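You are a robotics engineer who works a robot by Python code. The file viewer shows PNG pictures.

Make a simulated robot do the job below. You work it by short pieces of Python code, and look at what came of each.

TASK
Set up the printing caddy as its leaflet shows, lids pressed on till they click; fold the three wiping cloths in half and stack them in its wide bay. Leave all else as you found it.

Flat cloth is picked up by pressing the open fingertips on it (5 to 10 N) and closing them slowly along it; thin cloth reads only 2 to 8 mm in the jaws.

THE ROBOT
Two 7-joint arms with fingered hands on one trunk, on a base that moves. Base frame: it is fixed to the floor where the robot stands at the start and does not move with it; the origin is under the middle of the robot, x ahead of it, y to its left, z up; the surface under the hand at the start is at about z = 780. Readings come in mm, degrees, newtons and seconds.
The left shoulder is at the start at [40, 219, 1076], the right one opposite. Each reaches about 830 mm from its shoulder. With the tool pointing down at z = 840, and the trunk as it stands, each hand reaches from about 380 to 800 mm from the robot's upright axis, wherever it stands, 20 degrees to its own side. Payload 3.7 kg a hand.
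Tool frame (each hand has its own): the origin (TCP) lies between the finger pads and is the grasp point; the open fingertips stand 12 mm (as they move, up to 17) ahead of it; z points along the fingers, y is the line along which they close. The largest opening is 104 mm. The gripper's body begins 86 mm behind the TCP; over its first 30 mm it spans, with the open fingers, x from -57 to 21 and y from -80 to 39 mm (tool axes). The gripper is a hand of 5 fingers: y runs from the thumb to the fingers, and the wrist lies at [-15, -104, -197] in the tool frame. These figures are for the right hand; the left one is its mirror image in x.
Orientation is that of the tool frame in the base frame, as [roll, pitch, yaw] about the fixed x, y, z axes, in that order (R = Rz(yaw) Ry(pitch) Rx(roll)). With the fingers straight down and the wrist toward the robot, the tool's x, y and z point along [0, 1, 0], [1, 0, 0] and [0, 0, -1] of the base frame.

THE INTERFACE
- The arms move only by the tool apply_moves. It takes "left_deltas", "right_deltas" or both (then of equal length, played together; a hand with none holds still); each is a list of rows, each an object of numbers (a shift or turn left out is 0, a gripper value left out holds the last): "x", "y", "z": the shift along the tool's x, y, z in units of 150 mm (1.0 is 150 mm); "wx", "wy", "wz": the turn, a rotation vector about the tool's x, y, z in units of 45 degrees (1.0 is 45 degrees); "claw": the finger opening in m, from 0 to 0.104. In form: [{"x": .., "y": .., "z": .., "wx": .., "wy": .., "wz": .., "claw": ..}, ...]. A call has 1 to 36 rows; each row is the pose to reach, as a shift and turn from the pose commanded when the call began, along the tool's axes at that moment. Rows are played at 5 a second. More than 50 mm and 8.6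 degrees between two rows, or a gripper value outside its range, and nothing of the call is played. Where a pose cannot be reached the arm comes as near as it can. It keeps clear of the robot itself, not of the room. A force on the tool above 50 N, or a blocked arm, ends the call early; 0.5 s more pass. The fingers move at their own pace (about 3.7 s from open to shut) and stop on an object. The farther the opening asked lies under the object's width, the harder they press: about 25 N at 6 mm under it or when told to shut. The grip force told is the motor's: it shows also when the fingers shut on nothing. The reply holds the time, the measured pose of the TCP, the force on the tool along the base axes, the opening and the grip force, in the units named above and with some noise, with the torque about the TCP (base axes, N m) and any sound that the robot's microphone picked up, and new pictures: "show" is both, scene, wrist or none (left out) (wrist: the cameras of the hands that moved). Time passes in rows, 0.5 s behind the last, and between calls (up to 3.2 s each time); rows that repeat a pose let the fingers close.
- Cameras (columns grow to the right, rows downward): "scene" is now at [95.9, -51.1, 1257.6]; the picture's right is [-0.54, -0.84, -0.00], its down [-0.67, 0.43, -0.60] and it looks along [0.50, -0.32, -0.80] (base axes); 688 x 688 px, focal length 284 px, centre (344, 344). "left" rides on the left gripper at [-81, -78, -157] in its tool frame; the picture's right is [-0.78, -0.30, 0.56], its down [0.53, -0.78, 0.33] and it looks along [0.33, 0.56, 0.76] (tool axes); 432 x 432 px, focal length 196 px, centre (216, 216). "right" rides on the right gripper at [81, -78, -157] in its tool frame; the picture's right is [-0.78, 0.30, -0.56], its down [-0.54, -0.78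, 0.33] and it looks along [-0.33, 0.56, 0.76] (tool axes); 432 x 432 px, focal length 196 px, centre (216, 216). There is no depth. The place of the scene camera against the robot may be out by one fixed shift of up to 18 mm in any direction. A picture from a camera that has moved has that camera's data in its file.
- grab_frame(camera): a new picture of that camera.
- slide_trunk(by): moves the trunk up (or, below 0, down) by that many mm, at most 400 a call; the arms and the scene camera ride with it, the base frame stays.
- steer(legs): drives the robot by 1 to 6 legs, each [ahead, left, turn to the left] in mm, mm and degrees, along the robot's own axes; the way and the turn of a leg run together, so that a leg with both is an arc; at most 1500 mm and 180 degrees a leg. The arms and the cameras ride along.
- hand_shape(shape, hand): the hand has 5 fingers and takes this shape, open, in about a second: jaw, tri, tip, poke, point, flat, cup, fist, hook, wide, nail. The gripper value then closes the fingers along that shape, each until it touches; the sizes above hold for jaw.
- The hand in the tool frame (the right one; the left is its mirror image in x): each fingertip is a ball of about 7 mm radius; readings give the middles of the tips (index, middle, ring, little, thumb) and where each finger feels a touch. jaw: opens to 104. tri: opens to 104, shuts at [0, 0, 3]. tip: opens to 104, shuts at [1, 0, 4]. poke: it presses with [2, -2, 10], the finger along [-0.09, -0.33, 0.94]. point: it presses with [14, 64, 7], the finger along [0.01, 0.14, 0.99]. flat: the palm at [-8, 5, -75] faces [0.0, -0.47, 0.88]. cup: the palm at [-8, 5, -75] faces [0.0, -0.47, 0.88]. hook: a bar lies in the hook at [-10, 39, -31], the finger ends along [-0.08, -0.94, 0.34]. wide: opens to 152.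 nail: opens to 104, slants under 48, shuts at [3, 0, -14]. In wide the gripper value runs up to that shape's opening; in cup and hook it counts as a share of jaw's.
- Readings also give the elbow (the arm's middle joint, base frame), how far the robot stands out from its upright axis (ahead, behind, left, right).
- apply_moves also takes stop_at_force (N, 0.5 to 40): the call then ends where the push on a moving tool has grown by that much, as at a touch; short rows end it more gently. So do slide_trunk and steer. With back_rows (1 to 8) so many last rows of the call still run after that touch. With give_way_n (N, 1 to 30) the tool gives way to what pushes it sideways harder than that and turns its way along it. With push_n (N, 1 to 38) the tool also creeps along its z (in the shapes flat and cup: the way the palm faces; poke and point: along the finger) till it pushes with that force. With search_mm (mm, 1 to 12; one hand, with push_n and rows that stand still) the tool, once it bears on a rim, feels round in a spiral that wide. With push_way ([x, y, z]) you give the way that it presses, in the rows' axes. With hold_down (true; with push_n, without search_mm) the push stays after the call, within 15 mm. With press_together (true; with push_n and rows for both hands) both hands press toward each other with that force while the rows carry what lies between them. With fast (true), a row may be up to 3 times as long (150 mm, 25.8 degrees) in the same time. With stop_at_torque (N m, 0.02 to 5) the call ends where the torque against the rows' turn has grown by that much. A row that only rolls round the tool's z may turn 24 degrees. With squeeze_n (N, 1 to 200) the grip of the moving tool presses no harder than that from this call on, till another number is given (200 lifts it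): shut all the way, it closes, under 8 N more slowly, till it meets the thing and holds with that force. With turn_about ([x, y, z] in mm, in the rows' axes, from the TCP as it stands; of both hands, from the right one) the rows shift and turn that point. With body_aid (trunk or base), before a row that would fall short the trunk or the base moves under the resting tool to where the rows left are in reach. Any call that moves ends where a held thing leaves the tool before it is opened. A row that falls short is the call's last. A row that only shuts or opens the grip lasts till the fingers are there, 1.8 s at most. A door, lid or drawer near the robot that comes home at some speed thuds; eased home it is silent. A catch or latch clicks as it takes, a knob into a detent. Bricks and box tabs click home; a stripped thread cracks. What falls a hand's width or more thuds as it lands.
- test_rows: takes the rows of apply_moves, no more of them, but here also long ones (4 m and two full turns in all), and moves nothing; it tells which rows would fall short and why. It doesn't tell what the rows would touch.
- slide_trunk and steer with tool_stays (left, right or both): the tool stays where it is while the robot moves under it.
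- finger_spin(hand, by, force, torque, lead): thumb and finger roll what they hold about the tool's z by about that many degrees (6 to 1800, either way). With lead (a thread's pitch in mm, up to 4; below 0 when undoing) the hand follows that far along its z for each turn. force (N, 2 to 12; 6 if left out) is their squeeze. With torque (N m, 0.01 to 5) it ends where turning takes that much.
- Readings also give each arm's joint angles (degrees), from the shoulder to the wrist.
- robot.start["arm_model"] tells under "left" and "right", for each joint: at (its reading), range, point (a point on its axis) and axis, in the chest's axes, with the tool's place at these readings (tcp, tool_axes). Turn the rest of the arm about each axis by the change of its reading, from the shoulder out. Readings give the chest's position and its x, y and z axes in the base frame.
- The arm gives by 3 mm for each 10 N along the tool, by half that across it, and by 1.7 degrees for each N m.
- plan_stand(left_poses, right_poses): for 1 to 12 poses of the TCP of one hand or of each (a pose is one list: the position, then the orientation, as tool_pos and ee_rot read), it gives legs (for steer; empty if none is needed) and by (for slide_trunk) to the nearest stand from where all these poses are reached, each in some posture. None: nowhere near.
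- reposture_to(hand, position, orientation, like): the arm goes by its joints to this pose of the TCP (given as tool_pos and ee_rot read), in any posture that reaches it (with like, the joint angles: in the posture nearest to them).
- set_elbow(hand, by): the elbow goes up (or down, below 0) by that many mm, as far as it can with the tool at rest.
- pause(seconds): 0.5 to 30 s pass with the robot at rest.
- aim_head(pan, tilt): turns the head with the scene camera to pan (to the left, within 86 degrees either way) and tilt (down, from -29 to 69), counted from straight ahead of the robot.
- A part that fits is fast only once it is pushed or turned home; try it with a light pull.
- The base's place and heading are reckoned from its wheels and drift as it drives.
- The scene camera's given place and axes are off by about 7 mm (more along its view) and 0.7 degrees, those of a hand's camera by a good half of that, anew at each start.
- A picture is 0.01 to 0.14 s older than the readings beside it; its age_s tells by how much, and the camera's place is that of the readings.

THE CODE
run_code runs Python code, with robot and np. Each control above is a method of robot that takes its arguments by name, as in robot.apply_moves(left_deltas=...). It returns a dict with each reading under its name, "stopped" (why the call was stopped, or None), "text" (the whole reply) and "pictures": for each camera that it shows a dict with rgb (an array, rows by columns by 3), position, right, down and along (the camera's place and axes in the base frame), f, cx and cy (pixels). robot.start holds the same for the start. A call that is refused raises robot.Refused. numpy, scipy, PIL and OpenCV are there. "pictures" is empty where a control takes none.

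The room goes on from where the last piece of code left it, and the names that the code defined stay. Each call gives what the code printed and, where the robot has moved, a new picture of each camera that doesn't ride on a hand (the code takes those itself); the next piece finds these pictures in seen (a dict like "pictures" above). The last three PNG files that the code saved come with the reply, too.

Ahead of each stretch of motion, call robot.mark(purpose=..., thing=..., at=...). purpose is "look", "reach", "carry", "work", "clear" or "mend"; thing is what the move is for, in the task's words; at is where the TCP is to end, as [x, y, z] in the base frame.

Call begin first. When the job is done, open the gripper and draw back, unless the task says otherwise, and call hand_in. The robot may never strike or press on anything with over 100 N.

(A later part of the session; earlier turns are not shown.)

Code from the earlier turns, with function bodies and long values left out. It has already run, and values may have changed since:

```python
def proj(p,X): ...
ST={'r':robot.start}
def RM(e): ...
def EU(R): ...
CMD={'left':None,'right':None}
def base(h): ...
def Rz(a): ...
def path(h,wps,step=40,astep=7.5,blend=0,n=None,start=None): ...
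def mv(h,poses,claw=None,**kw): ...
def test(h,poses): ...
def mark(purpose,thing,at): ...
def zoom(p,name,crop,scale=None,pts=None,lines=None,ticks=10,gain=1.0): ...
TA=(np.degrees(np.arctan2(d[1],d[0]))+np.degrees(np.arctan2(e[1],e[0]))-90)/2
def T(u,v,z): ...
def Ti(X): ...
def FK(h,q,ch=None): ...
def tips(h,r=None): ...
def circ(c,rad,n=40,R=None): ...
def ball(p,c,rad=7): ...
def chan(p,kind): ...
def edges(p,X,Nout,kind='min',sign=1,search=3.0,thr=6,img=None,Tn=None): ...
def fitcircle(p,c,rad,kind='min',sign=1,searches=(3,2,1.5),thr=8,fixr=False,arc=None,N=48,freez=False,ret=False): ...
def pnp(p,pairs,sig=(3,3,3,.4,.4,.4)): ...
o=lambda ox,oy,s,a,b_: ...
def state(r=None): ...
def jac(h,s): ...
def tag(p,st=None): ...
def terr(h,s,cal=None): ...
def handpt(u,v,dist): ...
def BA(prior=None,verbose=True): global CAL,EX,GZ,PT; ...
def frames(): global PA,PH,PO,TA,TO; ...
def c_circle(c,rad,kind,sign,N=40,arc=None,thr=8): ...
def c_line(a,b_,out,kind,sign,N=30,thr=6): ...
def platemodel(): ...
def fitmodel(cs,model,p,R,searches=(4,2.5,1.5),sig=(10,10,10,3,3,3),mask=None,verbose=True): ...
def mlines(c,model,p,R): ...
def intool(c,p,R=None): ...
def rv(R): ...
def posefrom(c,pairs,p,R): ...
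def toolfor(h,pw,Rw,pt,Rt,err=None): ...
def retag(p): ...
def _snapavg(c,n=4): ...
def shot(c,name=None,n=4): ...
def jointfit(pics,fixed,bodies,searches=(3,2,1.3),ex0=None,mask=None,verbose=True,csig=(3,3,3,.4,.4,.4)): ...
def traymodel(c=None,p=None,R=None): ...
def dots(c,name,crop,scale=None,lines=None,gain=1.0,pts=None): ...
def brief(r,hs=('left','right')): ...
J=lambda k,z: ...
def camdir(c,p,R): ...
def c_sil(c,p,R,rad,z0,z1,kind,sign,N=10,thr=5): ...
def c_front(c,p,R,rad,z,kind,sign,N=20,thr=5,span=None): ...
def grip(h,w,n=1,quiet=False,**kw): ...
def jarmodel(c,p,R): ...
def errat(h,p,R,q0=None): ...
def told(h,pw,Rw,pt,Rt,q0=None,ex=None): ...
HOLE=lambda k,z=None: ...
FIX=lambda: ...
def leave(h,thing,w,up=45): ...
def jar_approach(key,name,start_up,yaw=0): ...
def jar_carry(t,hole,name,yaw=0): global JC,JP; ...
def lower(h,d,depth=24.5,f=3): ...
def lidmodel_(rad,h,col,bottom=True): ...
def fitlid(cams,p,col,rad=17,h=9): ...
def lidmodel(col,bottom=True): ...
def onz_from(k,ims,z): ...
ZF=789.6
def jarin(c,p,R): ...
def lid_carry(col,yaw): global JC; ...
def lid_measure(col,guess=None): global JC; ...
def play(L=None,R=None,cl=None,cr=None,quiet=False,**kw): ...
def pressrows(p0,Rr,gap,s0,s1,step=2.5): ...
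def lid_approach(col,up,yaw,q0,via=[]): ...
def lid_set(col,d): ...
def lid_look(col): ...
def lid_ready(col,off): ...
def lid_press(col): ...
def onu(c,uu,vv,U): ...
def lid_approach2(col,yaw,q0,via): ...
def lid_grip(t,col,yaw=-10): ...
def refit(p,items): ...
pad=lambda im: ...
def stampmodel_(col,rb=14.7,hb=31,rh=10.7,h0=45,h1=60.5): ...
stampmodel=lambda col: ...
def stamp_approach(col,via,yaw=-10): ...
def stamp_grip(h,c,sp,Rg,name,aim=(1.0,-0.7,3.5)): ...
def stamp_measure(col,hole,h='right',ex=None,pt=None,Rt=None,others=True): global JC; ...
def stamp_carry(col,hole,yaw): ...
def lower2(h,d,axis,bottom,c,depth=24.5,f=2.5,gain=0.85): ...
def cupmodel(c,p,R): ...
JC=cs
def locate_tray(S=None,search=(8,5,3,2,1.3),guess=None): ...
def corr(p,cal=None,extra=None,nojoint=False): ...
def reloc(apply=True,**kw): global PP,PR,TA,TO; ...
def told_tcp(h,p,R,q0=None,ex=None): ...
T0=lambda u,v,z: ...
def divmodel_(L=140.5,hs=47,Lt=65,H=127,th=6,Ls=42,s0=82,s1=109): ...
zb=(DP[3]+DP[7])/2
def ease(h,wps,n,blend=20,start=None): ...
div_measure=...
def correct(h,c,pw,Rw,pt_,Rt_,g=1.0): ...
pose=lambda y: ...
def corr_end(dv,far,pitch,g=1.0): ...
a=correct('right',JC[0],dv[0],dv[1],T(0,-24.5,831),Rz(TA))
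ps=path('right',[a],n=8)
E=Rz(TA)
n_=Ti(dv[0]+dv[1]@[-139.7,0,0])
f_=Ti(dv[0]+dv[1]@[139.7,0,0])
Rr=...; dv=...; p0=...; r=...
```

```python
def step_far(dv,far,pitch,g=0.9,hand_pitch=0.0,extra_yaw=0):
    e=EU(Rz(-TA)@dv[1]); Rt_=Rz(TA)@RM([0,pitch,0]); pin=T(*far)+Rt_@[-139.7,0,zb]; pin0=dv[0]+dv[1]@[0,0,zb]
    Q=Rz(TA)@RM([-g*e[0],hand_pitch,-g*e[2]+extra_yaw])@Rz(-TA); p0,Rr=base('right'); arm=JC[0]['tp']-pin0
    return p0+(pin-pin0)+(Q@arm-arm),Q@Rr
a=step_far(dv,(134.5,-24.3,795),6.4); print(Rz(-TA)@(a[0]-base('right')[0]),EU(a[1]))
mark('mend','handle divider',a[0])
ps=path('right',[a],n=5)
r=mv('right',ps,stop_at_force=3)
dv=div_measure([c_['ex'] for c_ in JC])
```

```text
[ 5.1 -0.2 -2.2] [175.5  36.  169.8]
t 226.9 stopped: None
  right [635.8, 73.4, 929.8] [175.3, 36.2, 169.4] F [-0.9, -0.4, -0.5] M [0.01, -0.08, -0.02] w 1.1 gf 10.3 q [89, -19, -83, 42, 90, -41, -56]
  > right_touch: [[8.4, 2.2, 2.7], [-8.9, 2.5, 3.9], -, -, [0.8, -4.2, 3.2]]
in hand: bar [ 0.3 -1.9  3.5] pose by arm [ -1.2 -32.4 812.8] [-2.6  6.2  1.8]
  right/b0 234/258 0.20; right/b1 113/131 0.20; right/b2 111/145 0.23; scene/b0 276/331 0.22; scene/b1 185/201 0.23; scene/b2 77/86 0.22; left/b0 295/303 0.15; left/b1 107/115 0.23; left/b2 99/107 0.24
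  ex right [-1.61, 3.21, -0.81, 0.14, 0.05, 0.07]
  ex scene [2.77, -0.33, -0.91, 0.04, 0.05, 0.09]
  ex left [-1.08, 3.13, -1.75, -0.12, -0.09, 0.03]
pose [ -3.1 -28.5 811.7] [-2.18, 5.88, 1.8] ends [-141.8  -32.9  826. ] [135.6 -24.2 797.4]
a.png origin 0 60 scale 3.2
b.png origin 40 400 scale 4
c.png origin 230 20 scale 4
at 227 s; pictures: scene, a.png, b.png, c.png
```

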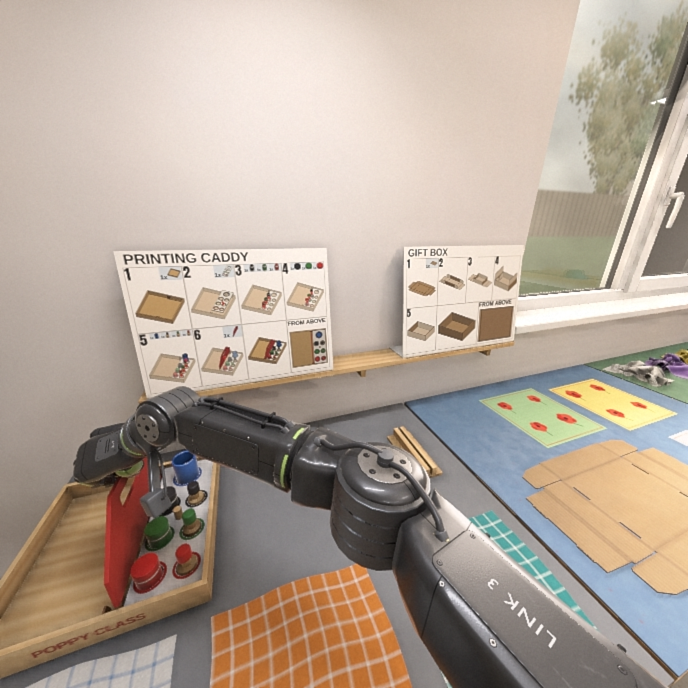

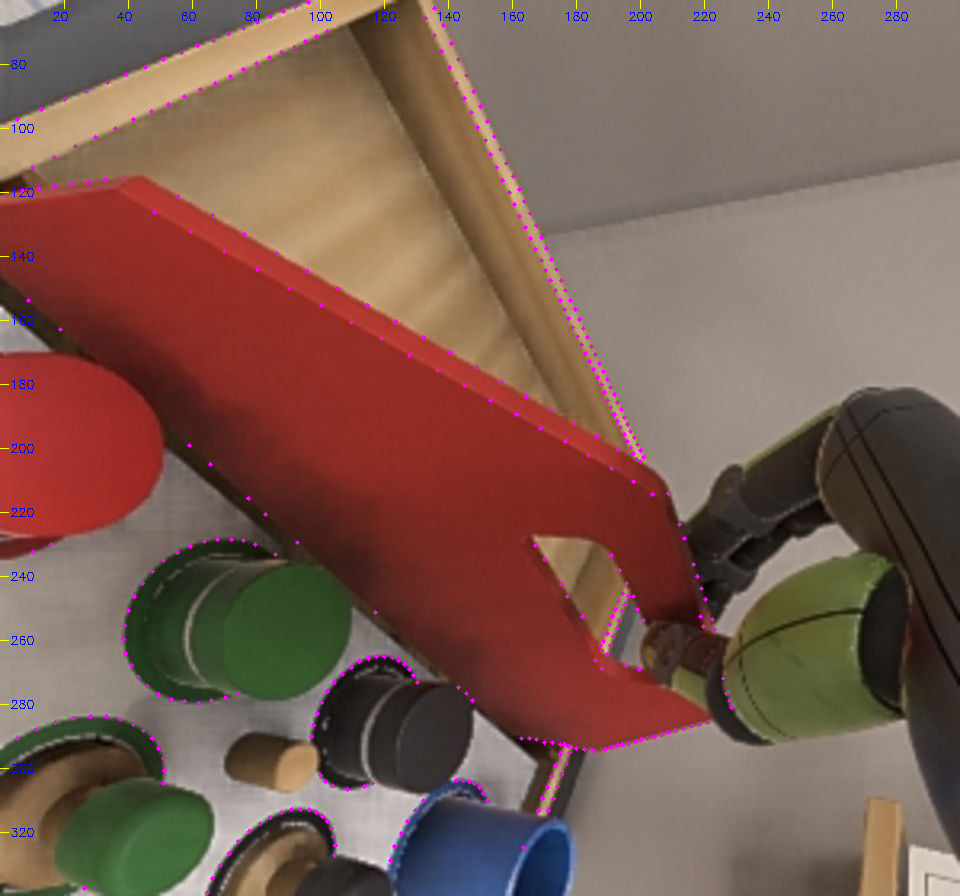

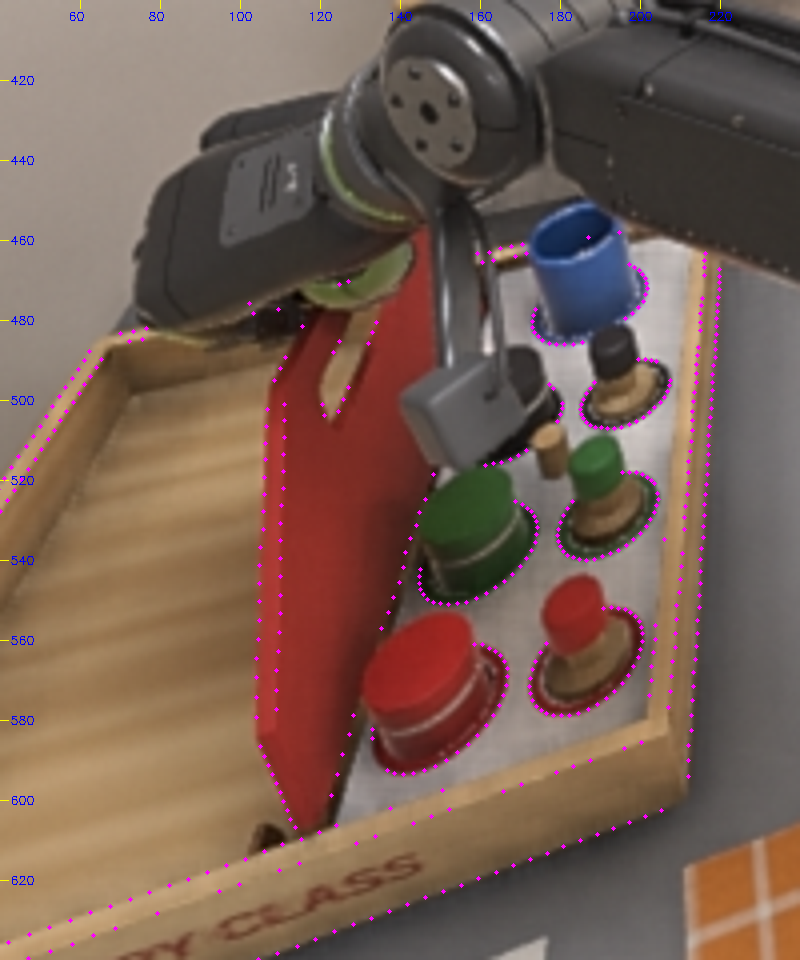

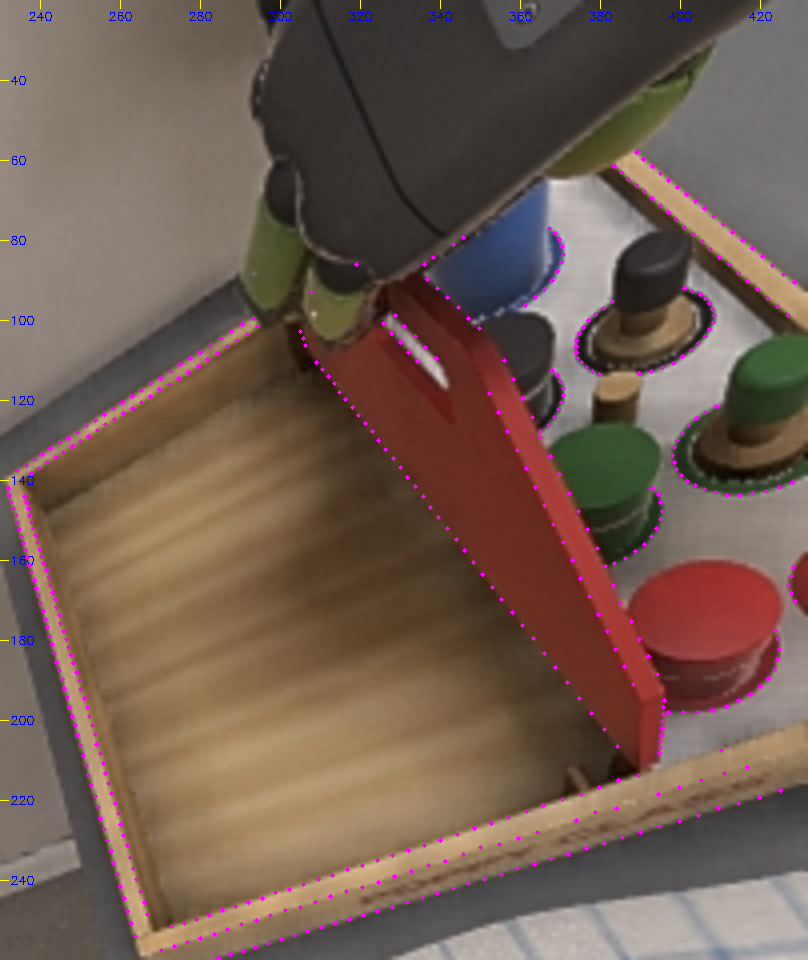

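```python
import inspect
dv=div_measure([c_['ex'] for c_ in JC]); brief(ST['r'])
print(CMD)
import dis
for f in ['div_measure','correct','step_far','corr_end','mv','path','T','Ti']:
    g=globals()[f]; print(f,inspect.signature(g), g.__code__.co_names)
```

```text
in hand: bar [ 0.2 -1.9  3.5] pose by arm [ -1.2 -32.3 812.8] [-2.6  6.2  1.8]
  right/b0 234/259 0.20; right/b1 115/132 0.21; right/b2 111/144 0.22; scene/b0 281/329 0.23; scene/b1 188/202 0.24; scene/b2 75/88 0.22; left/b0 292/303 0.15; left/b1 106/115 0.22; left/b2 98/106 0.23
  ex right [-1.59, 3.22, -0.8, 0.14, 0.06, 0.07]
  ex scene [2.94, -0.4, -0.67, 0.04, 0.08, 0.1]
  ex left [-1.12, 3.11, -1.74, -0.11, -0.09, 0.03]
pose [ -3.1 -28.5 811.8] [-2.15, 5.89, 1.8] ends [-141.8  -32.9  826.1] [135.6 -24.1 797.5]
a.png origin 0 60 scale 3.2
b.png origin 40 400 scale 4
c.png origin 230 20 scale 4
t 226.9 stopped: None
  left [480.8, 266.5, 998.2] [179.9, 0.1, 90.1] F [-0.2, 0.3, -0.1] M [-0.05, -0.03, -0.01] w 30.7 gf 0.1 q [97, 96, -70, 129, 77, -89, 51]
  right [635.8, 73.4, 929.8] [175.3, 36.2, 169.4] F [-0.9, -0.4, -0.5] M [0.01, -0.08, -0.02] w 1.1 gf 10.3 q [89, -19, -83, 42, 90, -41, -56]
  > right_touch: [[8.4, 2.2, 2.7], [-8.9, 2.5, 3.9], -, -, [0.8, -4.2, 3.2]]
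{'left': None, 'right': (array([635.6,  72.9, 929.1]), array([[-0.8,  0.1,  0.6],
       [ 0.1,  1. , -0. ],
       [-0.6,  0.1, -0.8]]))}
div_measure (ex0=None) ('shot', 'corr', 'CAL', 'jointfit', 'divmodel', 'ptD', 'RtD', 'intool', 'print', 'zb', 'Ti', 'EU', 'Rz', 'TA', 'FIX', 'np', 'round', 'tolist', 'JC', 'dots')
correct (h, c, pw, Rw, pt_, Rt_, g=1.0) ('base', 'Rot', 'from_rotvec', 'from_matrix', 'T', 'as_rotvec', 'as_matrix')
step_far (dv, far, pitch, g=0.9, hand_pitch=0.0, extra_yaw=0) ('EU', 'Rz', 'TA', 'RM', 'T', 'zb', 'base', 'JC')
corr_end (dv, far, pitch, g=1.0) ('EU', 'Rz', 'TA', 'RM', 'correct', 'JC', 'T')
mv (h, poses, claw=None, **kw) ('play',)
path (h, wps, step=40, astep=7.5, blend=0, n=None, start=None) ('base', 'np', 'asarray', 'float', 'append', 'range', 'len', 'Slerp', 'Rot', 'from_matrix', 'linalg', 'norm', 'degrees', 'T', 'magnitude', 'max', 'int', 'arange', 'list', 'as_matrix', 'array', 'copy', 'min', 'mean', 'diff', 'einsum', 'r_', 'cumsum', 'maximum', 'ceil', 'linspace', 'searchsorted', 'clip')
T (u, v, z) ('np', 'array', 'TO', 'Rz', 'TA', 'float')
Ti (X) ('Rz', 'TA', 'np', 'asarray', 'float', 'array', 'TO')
at 227 s; pictures: a.png, b.png, c.png
```

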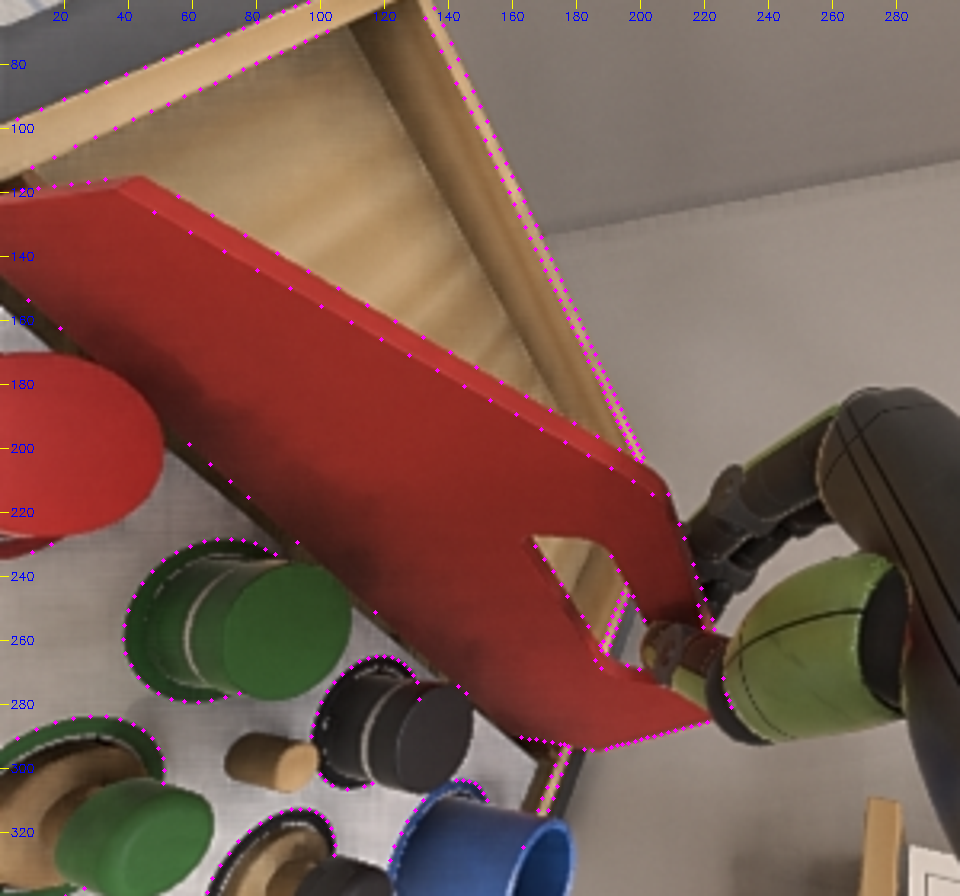

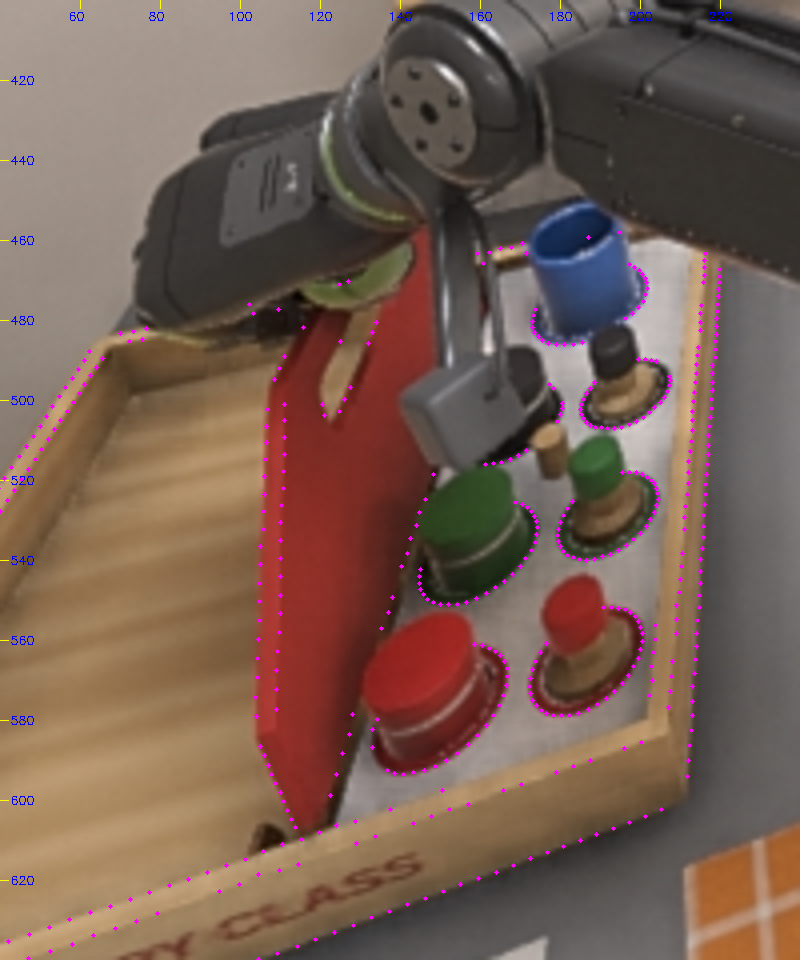

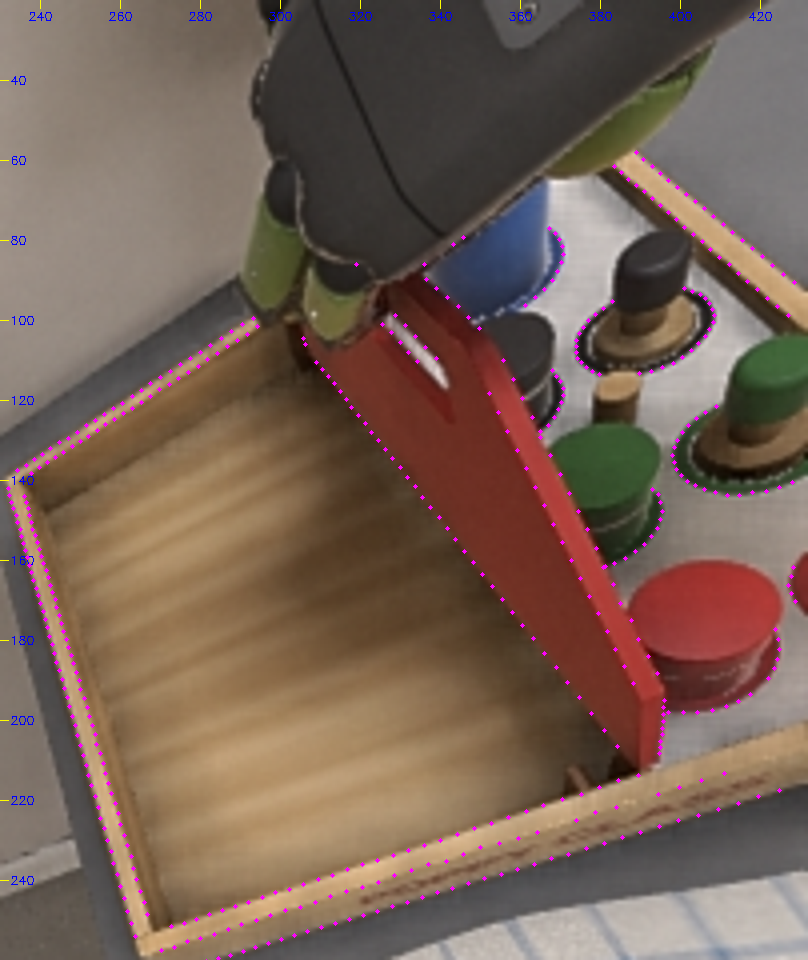

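```python
E=Rz(TA)
p0,R0_=base('right')
p1=p0+E@np.array([1.8,6.5,0]); R1=Rz(-1.0)@R0_
mark('carry','red handle divider',p1)
r=mv('right',path('right',[(p1,R1)],n=4))
dv=div_measure([c_['ex'] for c_ in JC])
```

```text
t 228.0 stopped: None
  right [638.0, 79.8, 929.5] [175.4, 35.9, 168.5] F [-1.0, -0.4, -0.7] M [0.03, -0.06, -0.01] w 0.0 gf 10.3 q [89, -21, -83, 39, 90, -41, -55]
  > right_touch: [[9.1, 2.4, 3.9], [-9.1, 3.2, 3.3], -, -, [0.3, -4.1, 4.3]]
in hand: bar [-0.1 -1.7  3.5] pose by arm [  1.1 -26.  812.4] [-3.   5.6 -0.8]
  right/b0 232/247 0.19; right/b1 114/127 0.23; right/b2 123/149 0.20; scene/b0 276/326 0.22; scene/b1 194/208 0.23; scene/b2 91/106 0.21; left/b0 296/310 0.15; left/b1 135/148 0.22; left/b2 85/96 0.20
  ex right [-1.5, 3.33, -0.55, 0.13, 0.07, 0.09]
  ex scene [3.07, -0.16, -0.02, 0.01, 0.12, 0.09]
  ex left [-1.17, 3.27, -1.85, -0.13, -0.11, 0.02]
pose [ -1.  -22.4 811.4] [-2.79, 5.45, -0.79] ends [-139.9  -20.5  824.6] [137.9 -24.3 798.2]
a.png origin 0 60 scale 3.2
b.png origin 40 400 scale 4
c.png origin 230 20 scale 4
at 228 s; pictures: scene, a.png, b.png, c.png
```

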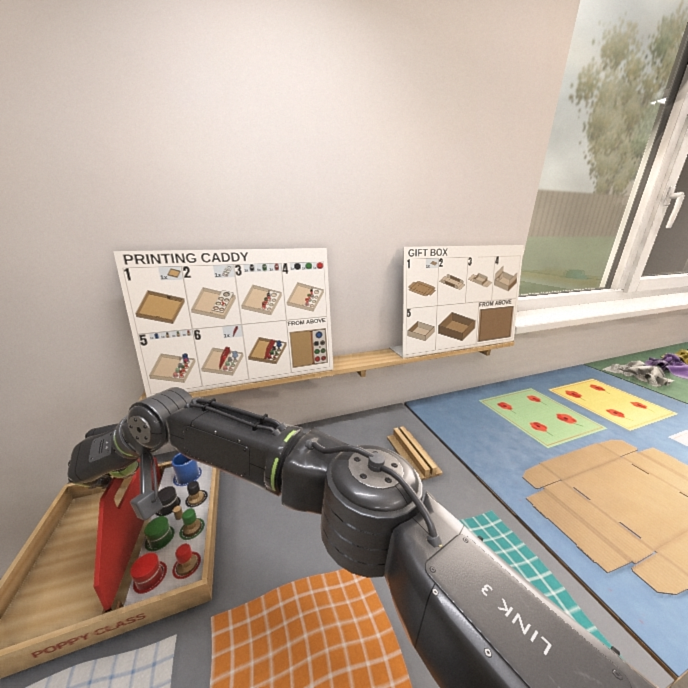

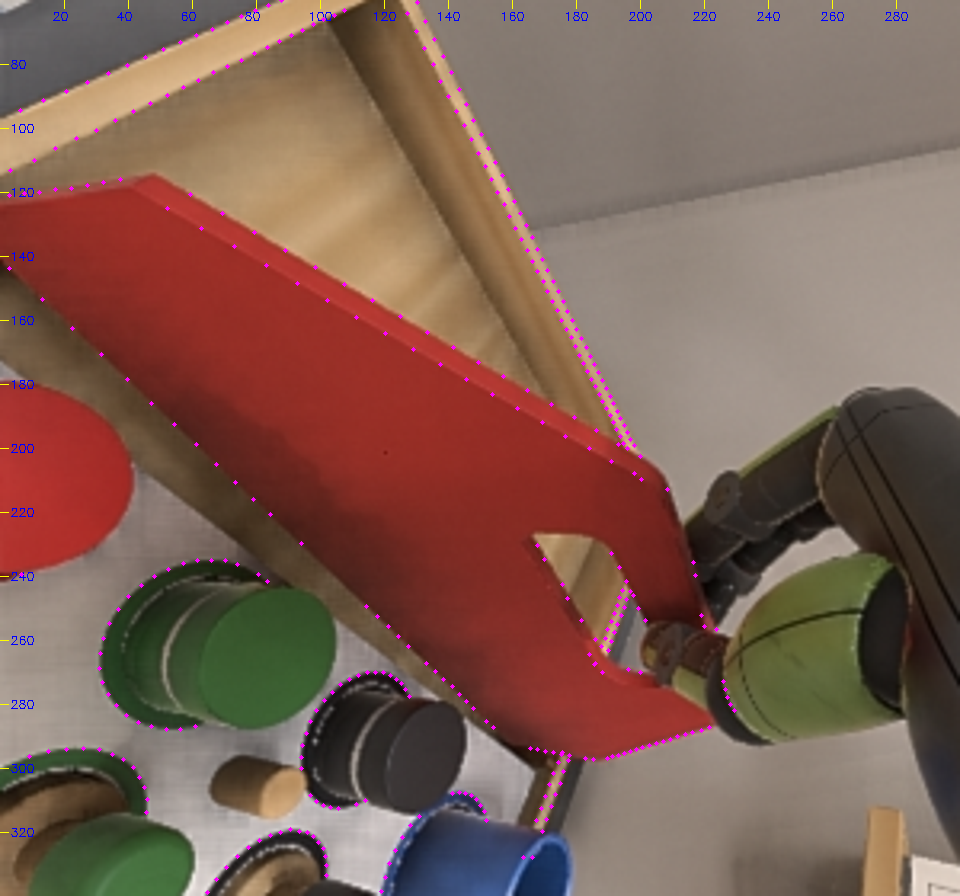

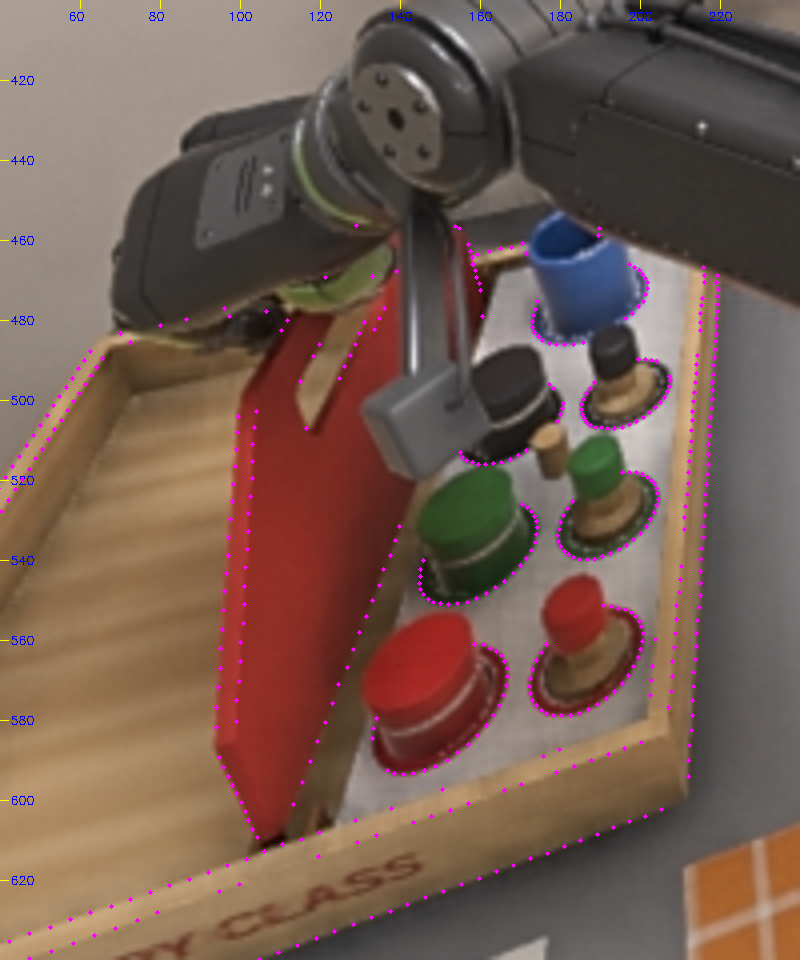

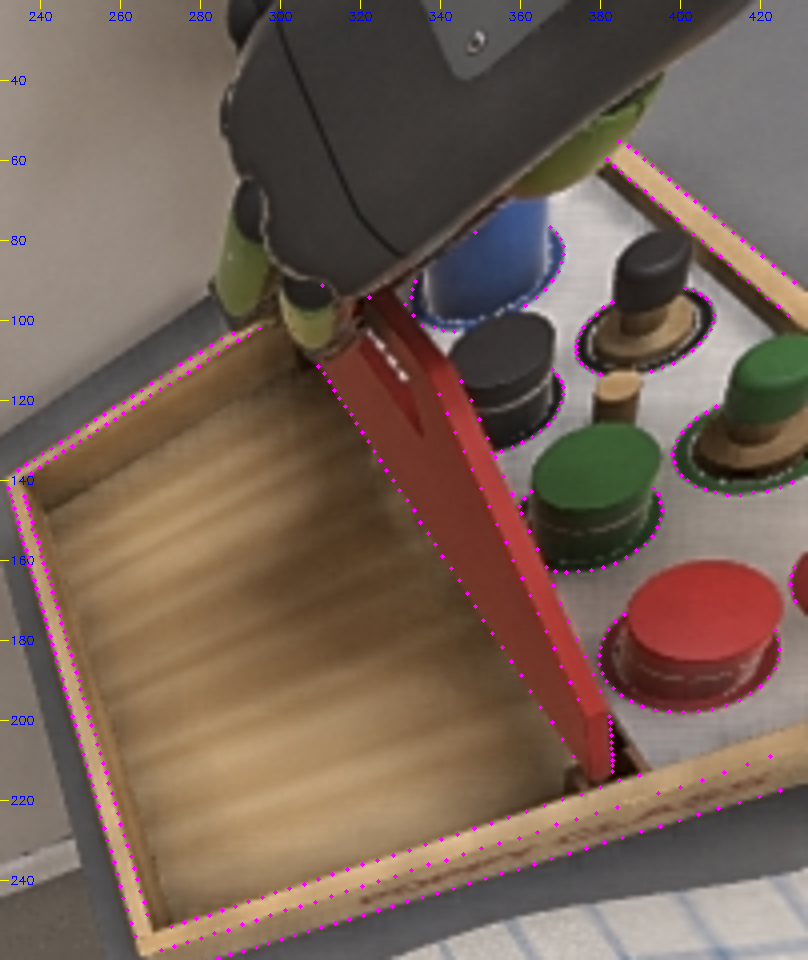

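```python
p0,R0_=base('right')
p1=p0+E@np.array([0,-2.8,-1.5]); R1=Rz(0.2)@R0_
mark('carry','red handle divider',p1)
r=mv('right',path('right',[(p1,R1)],n=3))
dv=div_measure([c_['ex'] for c_ in JC])
```

```text
t 229.0 stopped: None
  right [637.7, 76.4, 928.1] [175.4, 36.0, 168.5] F [-0.8, -0.2, -0.6] M [0.01, -0.04, 0.0] w 0.3 gf 10.2 q [89, -20, -83, 40, 89, -41, -55]
  > right_touch: [[8.8, 2.1, 4.1], [-8.3, 2.1, 4.4], -, -, [-0.1, -4.2, 2.4]]
in hand: bar [-0.1 -1.8  3.2] pose by arm [  0.8 -28.4 811.4] [-2.4  5.7  0.3]
  right/b0 235/251 0.21; right/b1 111/128 0.21; right/b2 116/143 0.22; scene/b0 296/331 0.24; scene/b1 184/205 0.22; scene/b2 74/90 0.24; left/b0 292/308 0.16; left/b1 117/130 0.22; left/b2 89/102 0.22
  ex right [-1.41, 3.23, -0.74, 0.14, 0.09, 0.08]
  ex scene [3.14, -0.3, -0.1, 0.01, 0.12, 0.11]
  ex left [-1.15, 3.0, -1.74, -0.09, -0.1, 0.03]
pose [ -1.2 -24.8 810.4] [-2.07, 5.72, 0.31] ends [-140.   -25.6  824.3] [137.6 -24.  796.5]
a.png origin 0 60 scale 3.2
b.png origin 40 400 scale 4
c.png origin 230 20 scale 4
at 229 s; pictures: scene, a.png, b.png, c.png
```

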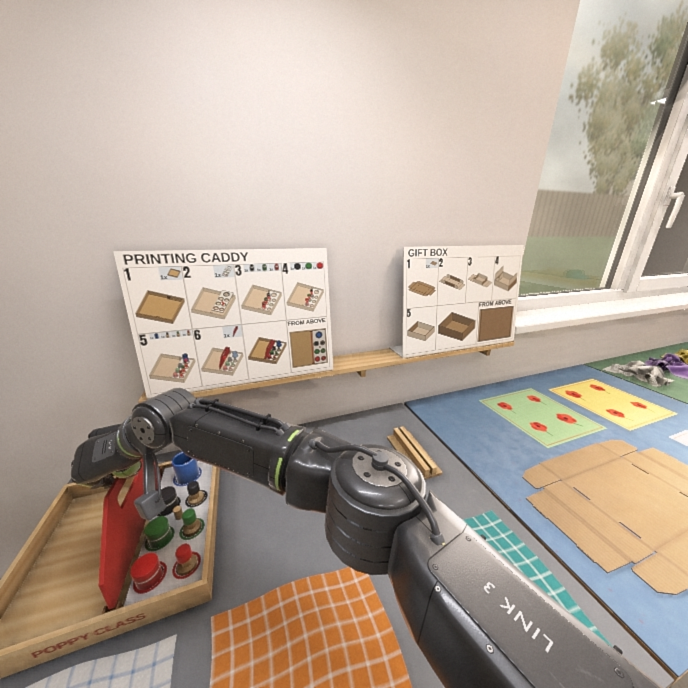

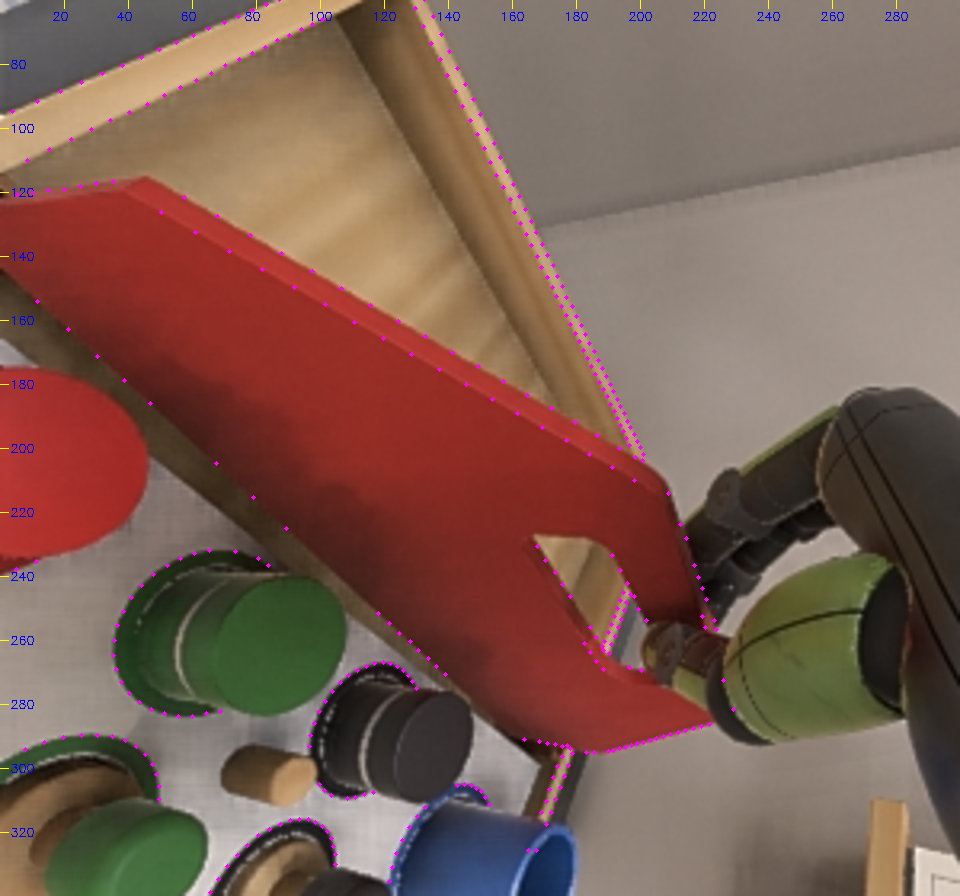

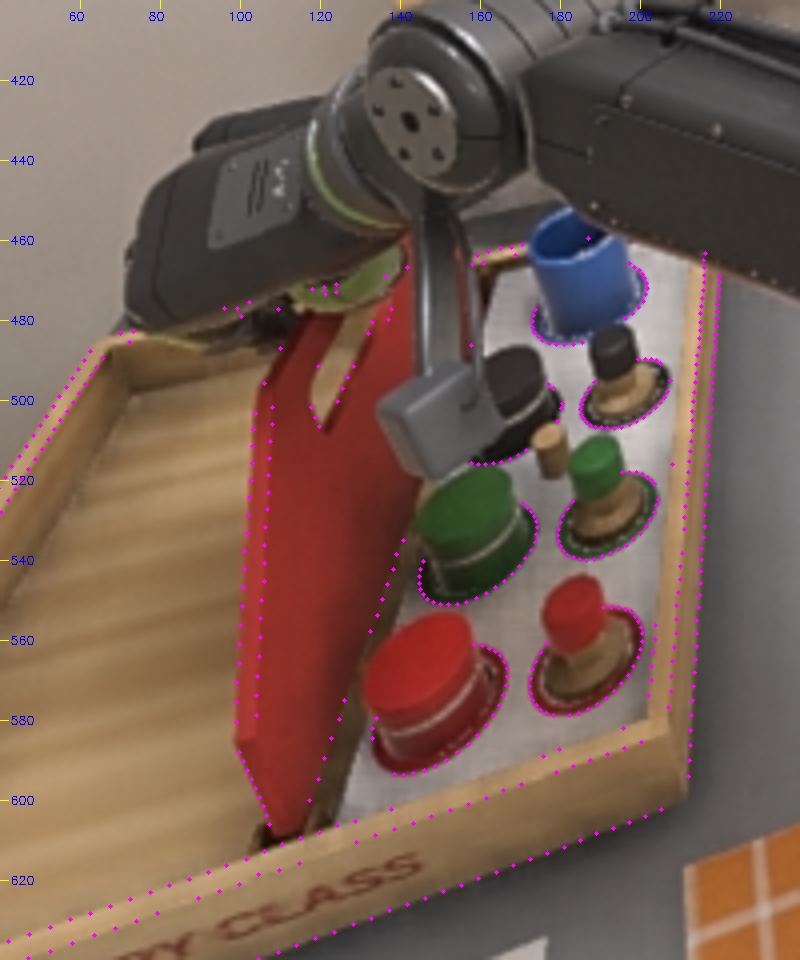

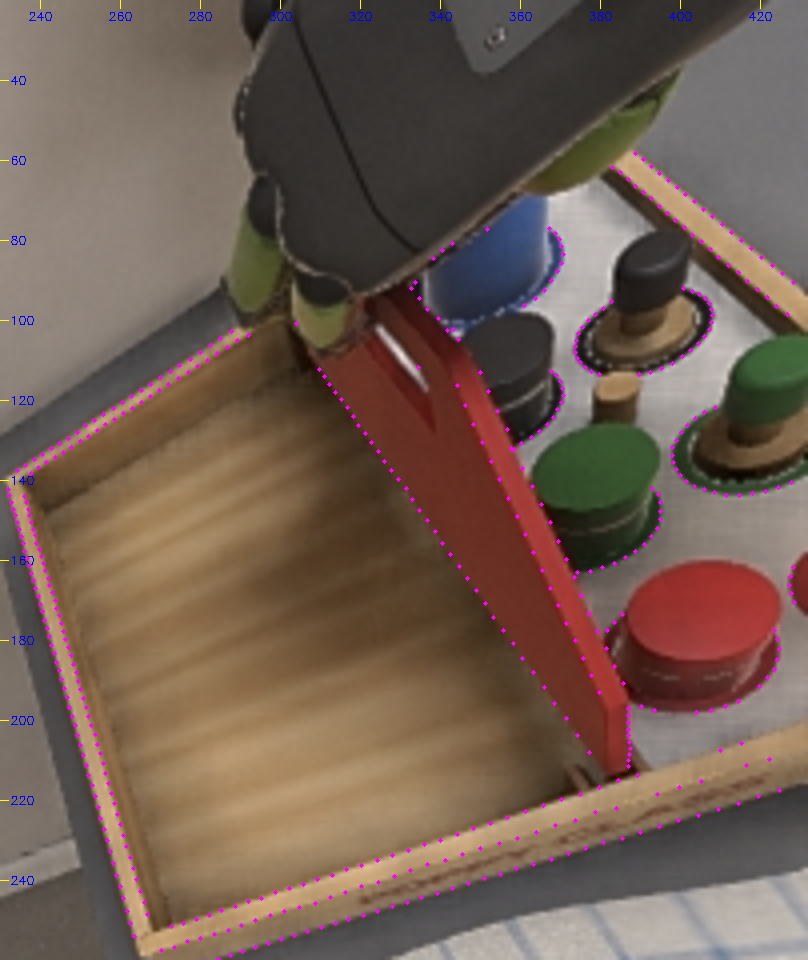

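```python
cs={c['cam']:c for c in JC}
print([ (c['cam'], c.keys()) for c in JC][0])
cl_=cs['left']; sc_=cs['scene']
def guides(u):
    s=np.sign(u)
    return [T(s*142,-28.25,823.5),T(s*132.3,-28.25,823.5),T(s*142,-20.75,823.5),T(s*132.3,-20.75,823.5)]
pl=shot('left',n=8); ps=shot('scene',n=8)
zoom(pl,'a.png',(360,185,410,235),scale=18,gain=1.6,pts=[proj(cl_,x) for x in guides(-1)])
zoom(ps,'b.png',(90,585,140,630),scale=18,gain=1.6,pts=[proj(sc_,x) for x in guides(-1)])
```

```text
('right', dict_keys(['position', 'right', 'down', 'along', 'f', 'cx', 'cy', 'age_s', 'rgb', 'cam', 'st', 'terr', 'tp', 'tR', 'inl', 'ex']))
a.png origin 360 185 scale 18
b.png origin 90 585 scale 18
at 229 s; pictures: a.png, b.png
```

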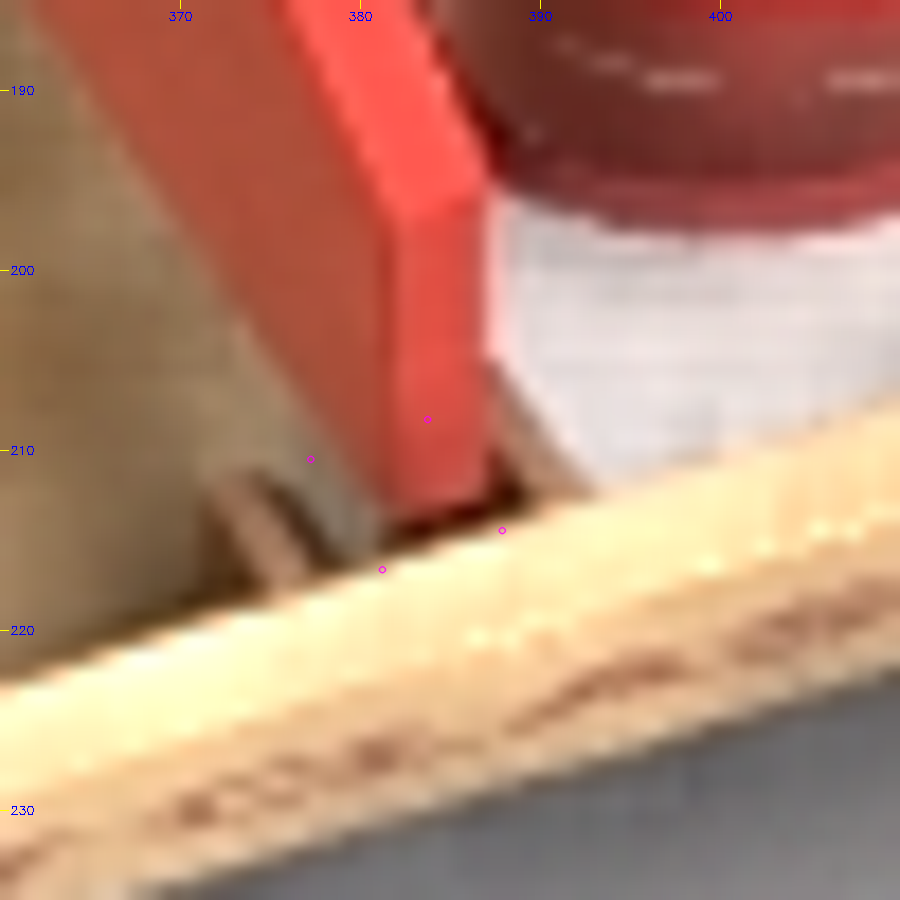

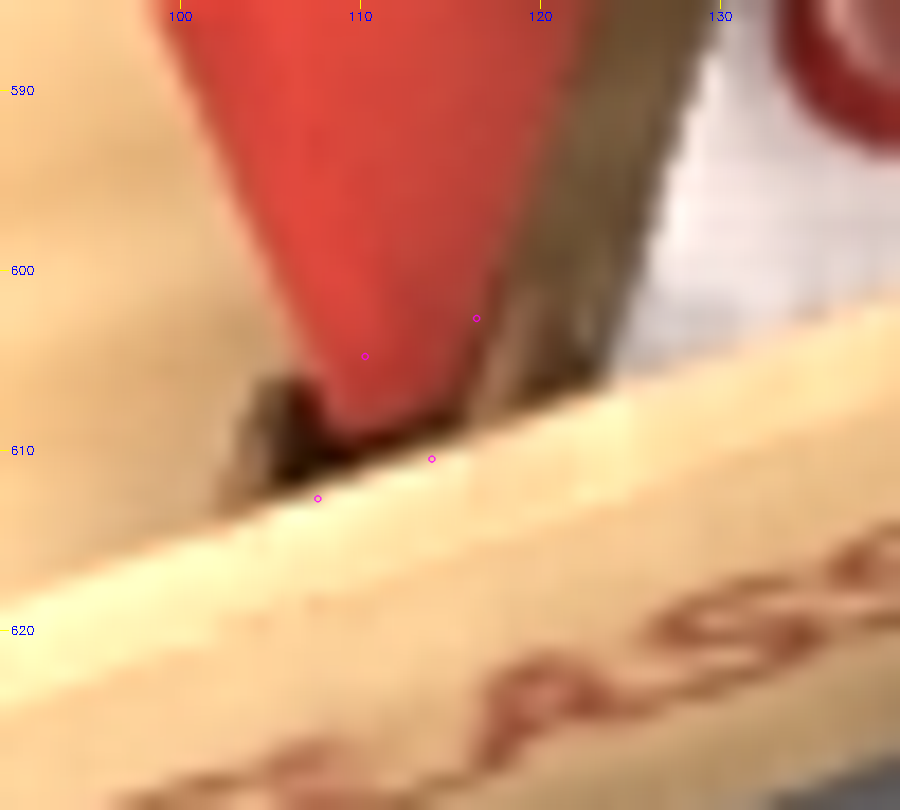

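```python
print(dv)
def divpose(u,v,z,ro,pi,ya): return T(u,v,z), E@RM([ro,pi,ya])
pc,Rc=divpose(-1.2,-24.8,810.4,-2.07,5.72,0.31)
p0,R0_=base('right')
def handfor(pw,Rw):
    D=Rw@Rc.T
    return pw+D@(p0-pc), D@R0_
wps=[handfor(*divpose(-0.8,-24.5,803.5,-1.4,3.9,0.1)), handfor(*divpose(-0.3,-24.5,789.6,0,0,0))]
wps.append((wps[-1][0]+[0,0,-3],wps[-1][1]))
for w in wps: print(w[0],EU(w[1]))
ps_=path('right',wps,step=3,astep=1.0)
test('right',ps_)
mark('carry','red handle divider',wps[1][0])
r=mv('right',ps_,stop_at_force=4)
dv=div_measure([c_['ex'] for c_ in JC])
```

```text
(array([622.2,  77.6, 810.4]), array([[ 1. ,  0.2,  0.1],
       [-0.2,  1. ,  0. ],
       [-0.1, -0. ,  1. ]]))
[634.5  75.7 921.1] [174.6  37.8 168.2]
[626.6  74.2 907.7] [172.5  41.6 166.7]
[626.6  74.2 904.7] [172.5  41.6 166.7]
every row is in reach
right fingertips at the last pose, as now bent (base frame): [[624.0, 82.0, 897.0], [637.0, 79.0, 909.0], [600.0, 68.0, 970.0], [605.0, 64.0, 981.0], [628.0, 65.0, 902.0]]
t 231.6 stopped: stopped in row 9 (right hand): the force on the tool changed by as much as was asked; the commanded pose now lies on the row's line, as far along as the tool got
  right [626.4, 74.7, 908.8] [172.4, 41.7, 166.4] F [-0.7, -0.2, 0.5] M [-0.02, -0.05, -0.03] w 0.0 gf 10.2 q [89, -14, -92, 55, 80, -30, -39]
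  > right_touch: [[9.6, 1.4, 4.2], [-7.9, 1.8, 3.7], -, -, [-0.4, -3.3, 2.8]]
in hand: bar [ 0.9 -2.   2.7] pose by arm [  2.9 -25.9 790.8] [ 0.9 -1.  -0.1]
  right/b0 242/249 0.22; right/b1 104/129 0.23; right/b2 95/110 0.20; scene/b0 250/284 0.22; scene/b1 163/179 0.24; scene/b2 39/51 0.24; left/b0 276/290 0.15; left/b1 119/133 0.23; left/b2 92/98 0.19
  ex right [-1.66, 3.27, -0.78, 0.06, 0.19, 0.05]
  ex scene [3.09, 0.18, 0.36, -0.01, 0.14, 0.07]
  ex left [-1.17, 3.2, -1.84, -0.12, -0.12, 0.01]
pose [  0.  -23.7 790.1] [0.49, -0.35, -0.01] ends [-139.5  -23.7  789.2] [139.5 -23.7 790.9]
a.png origin 0 60 scale 3.2
b.png origin 40 400 scale 4
c.png origin 230 20 scale 4
at 232 s; pictures: scene, a.png, b.png, c.png
```

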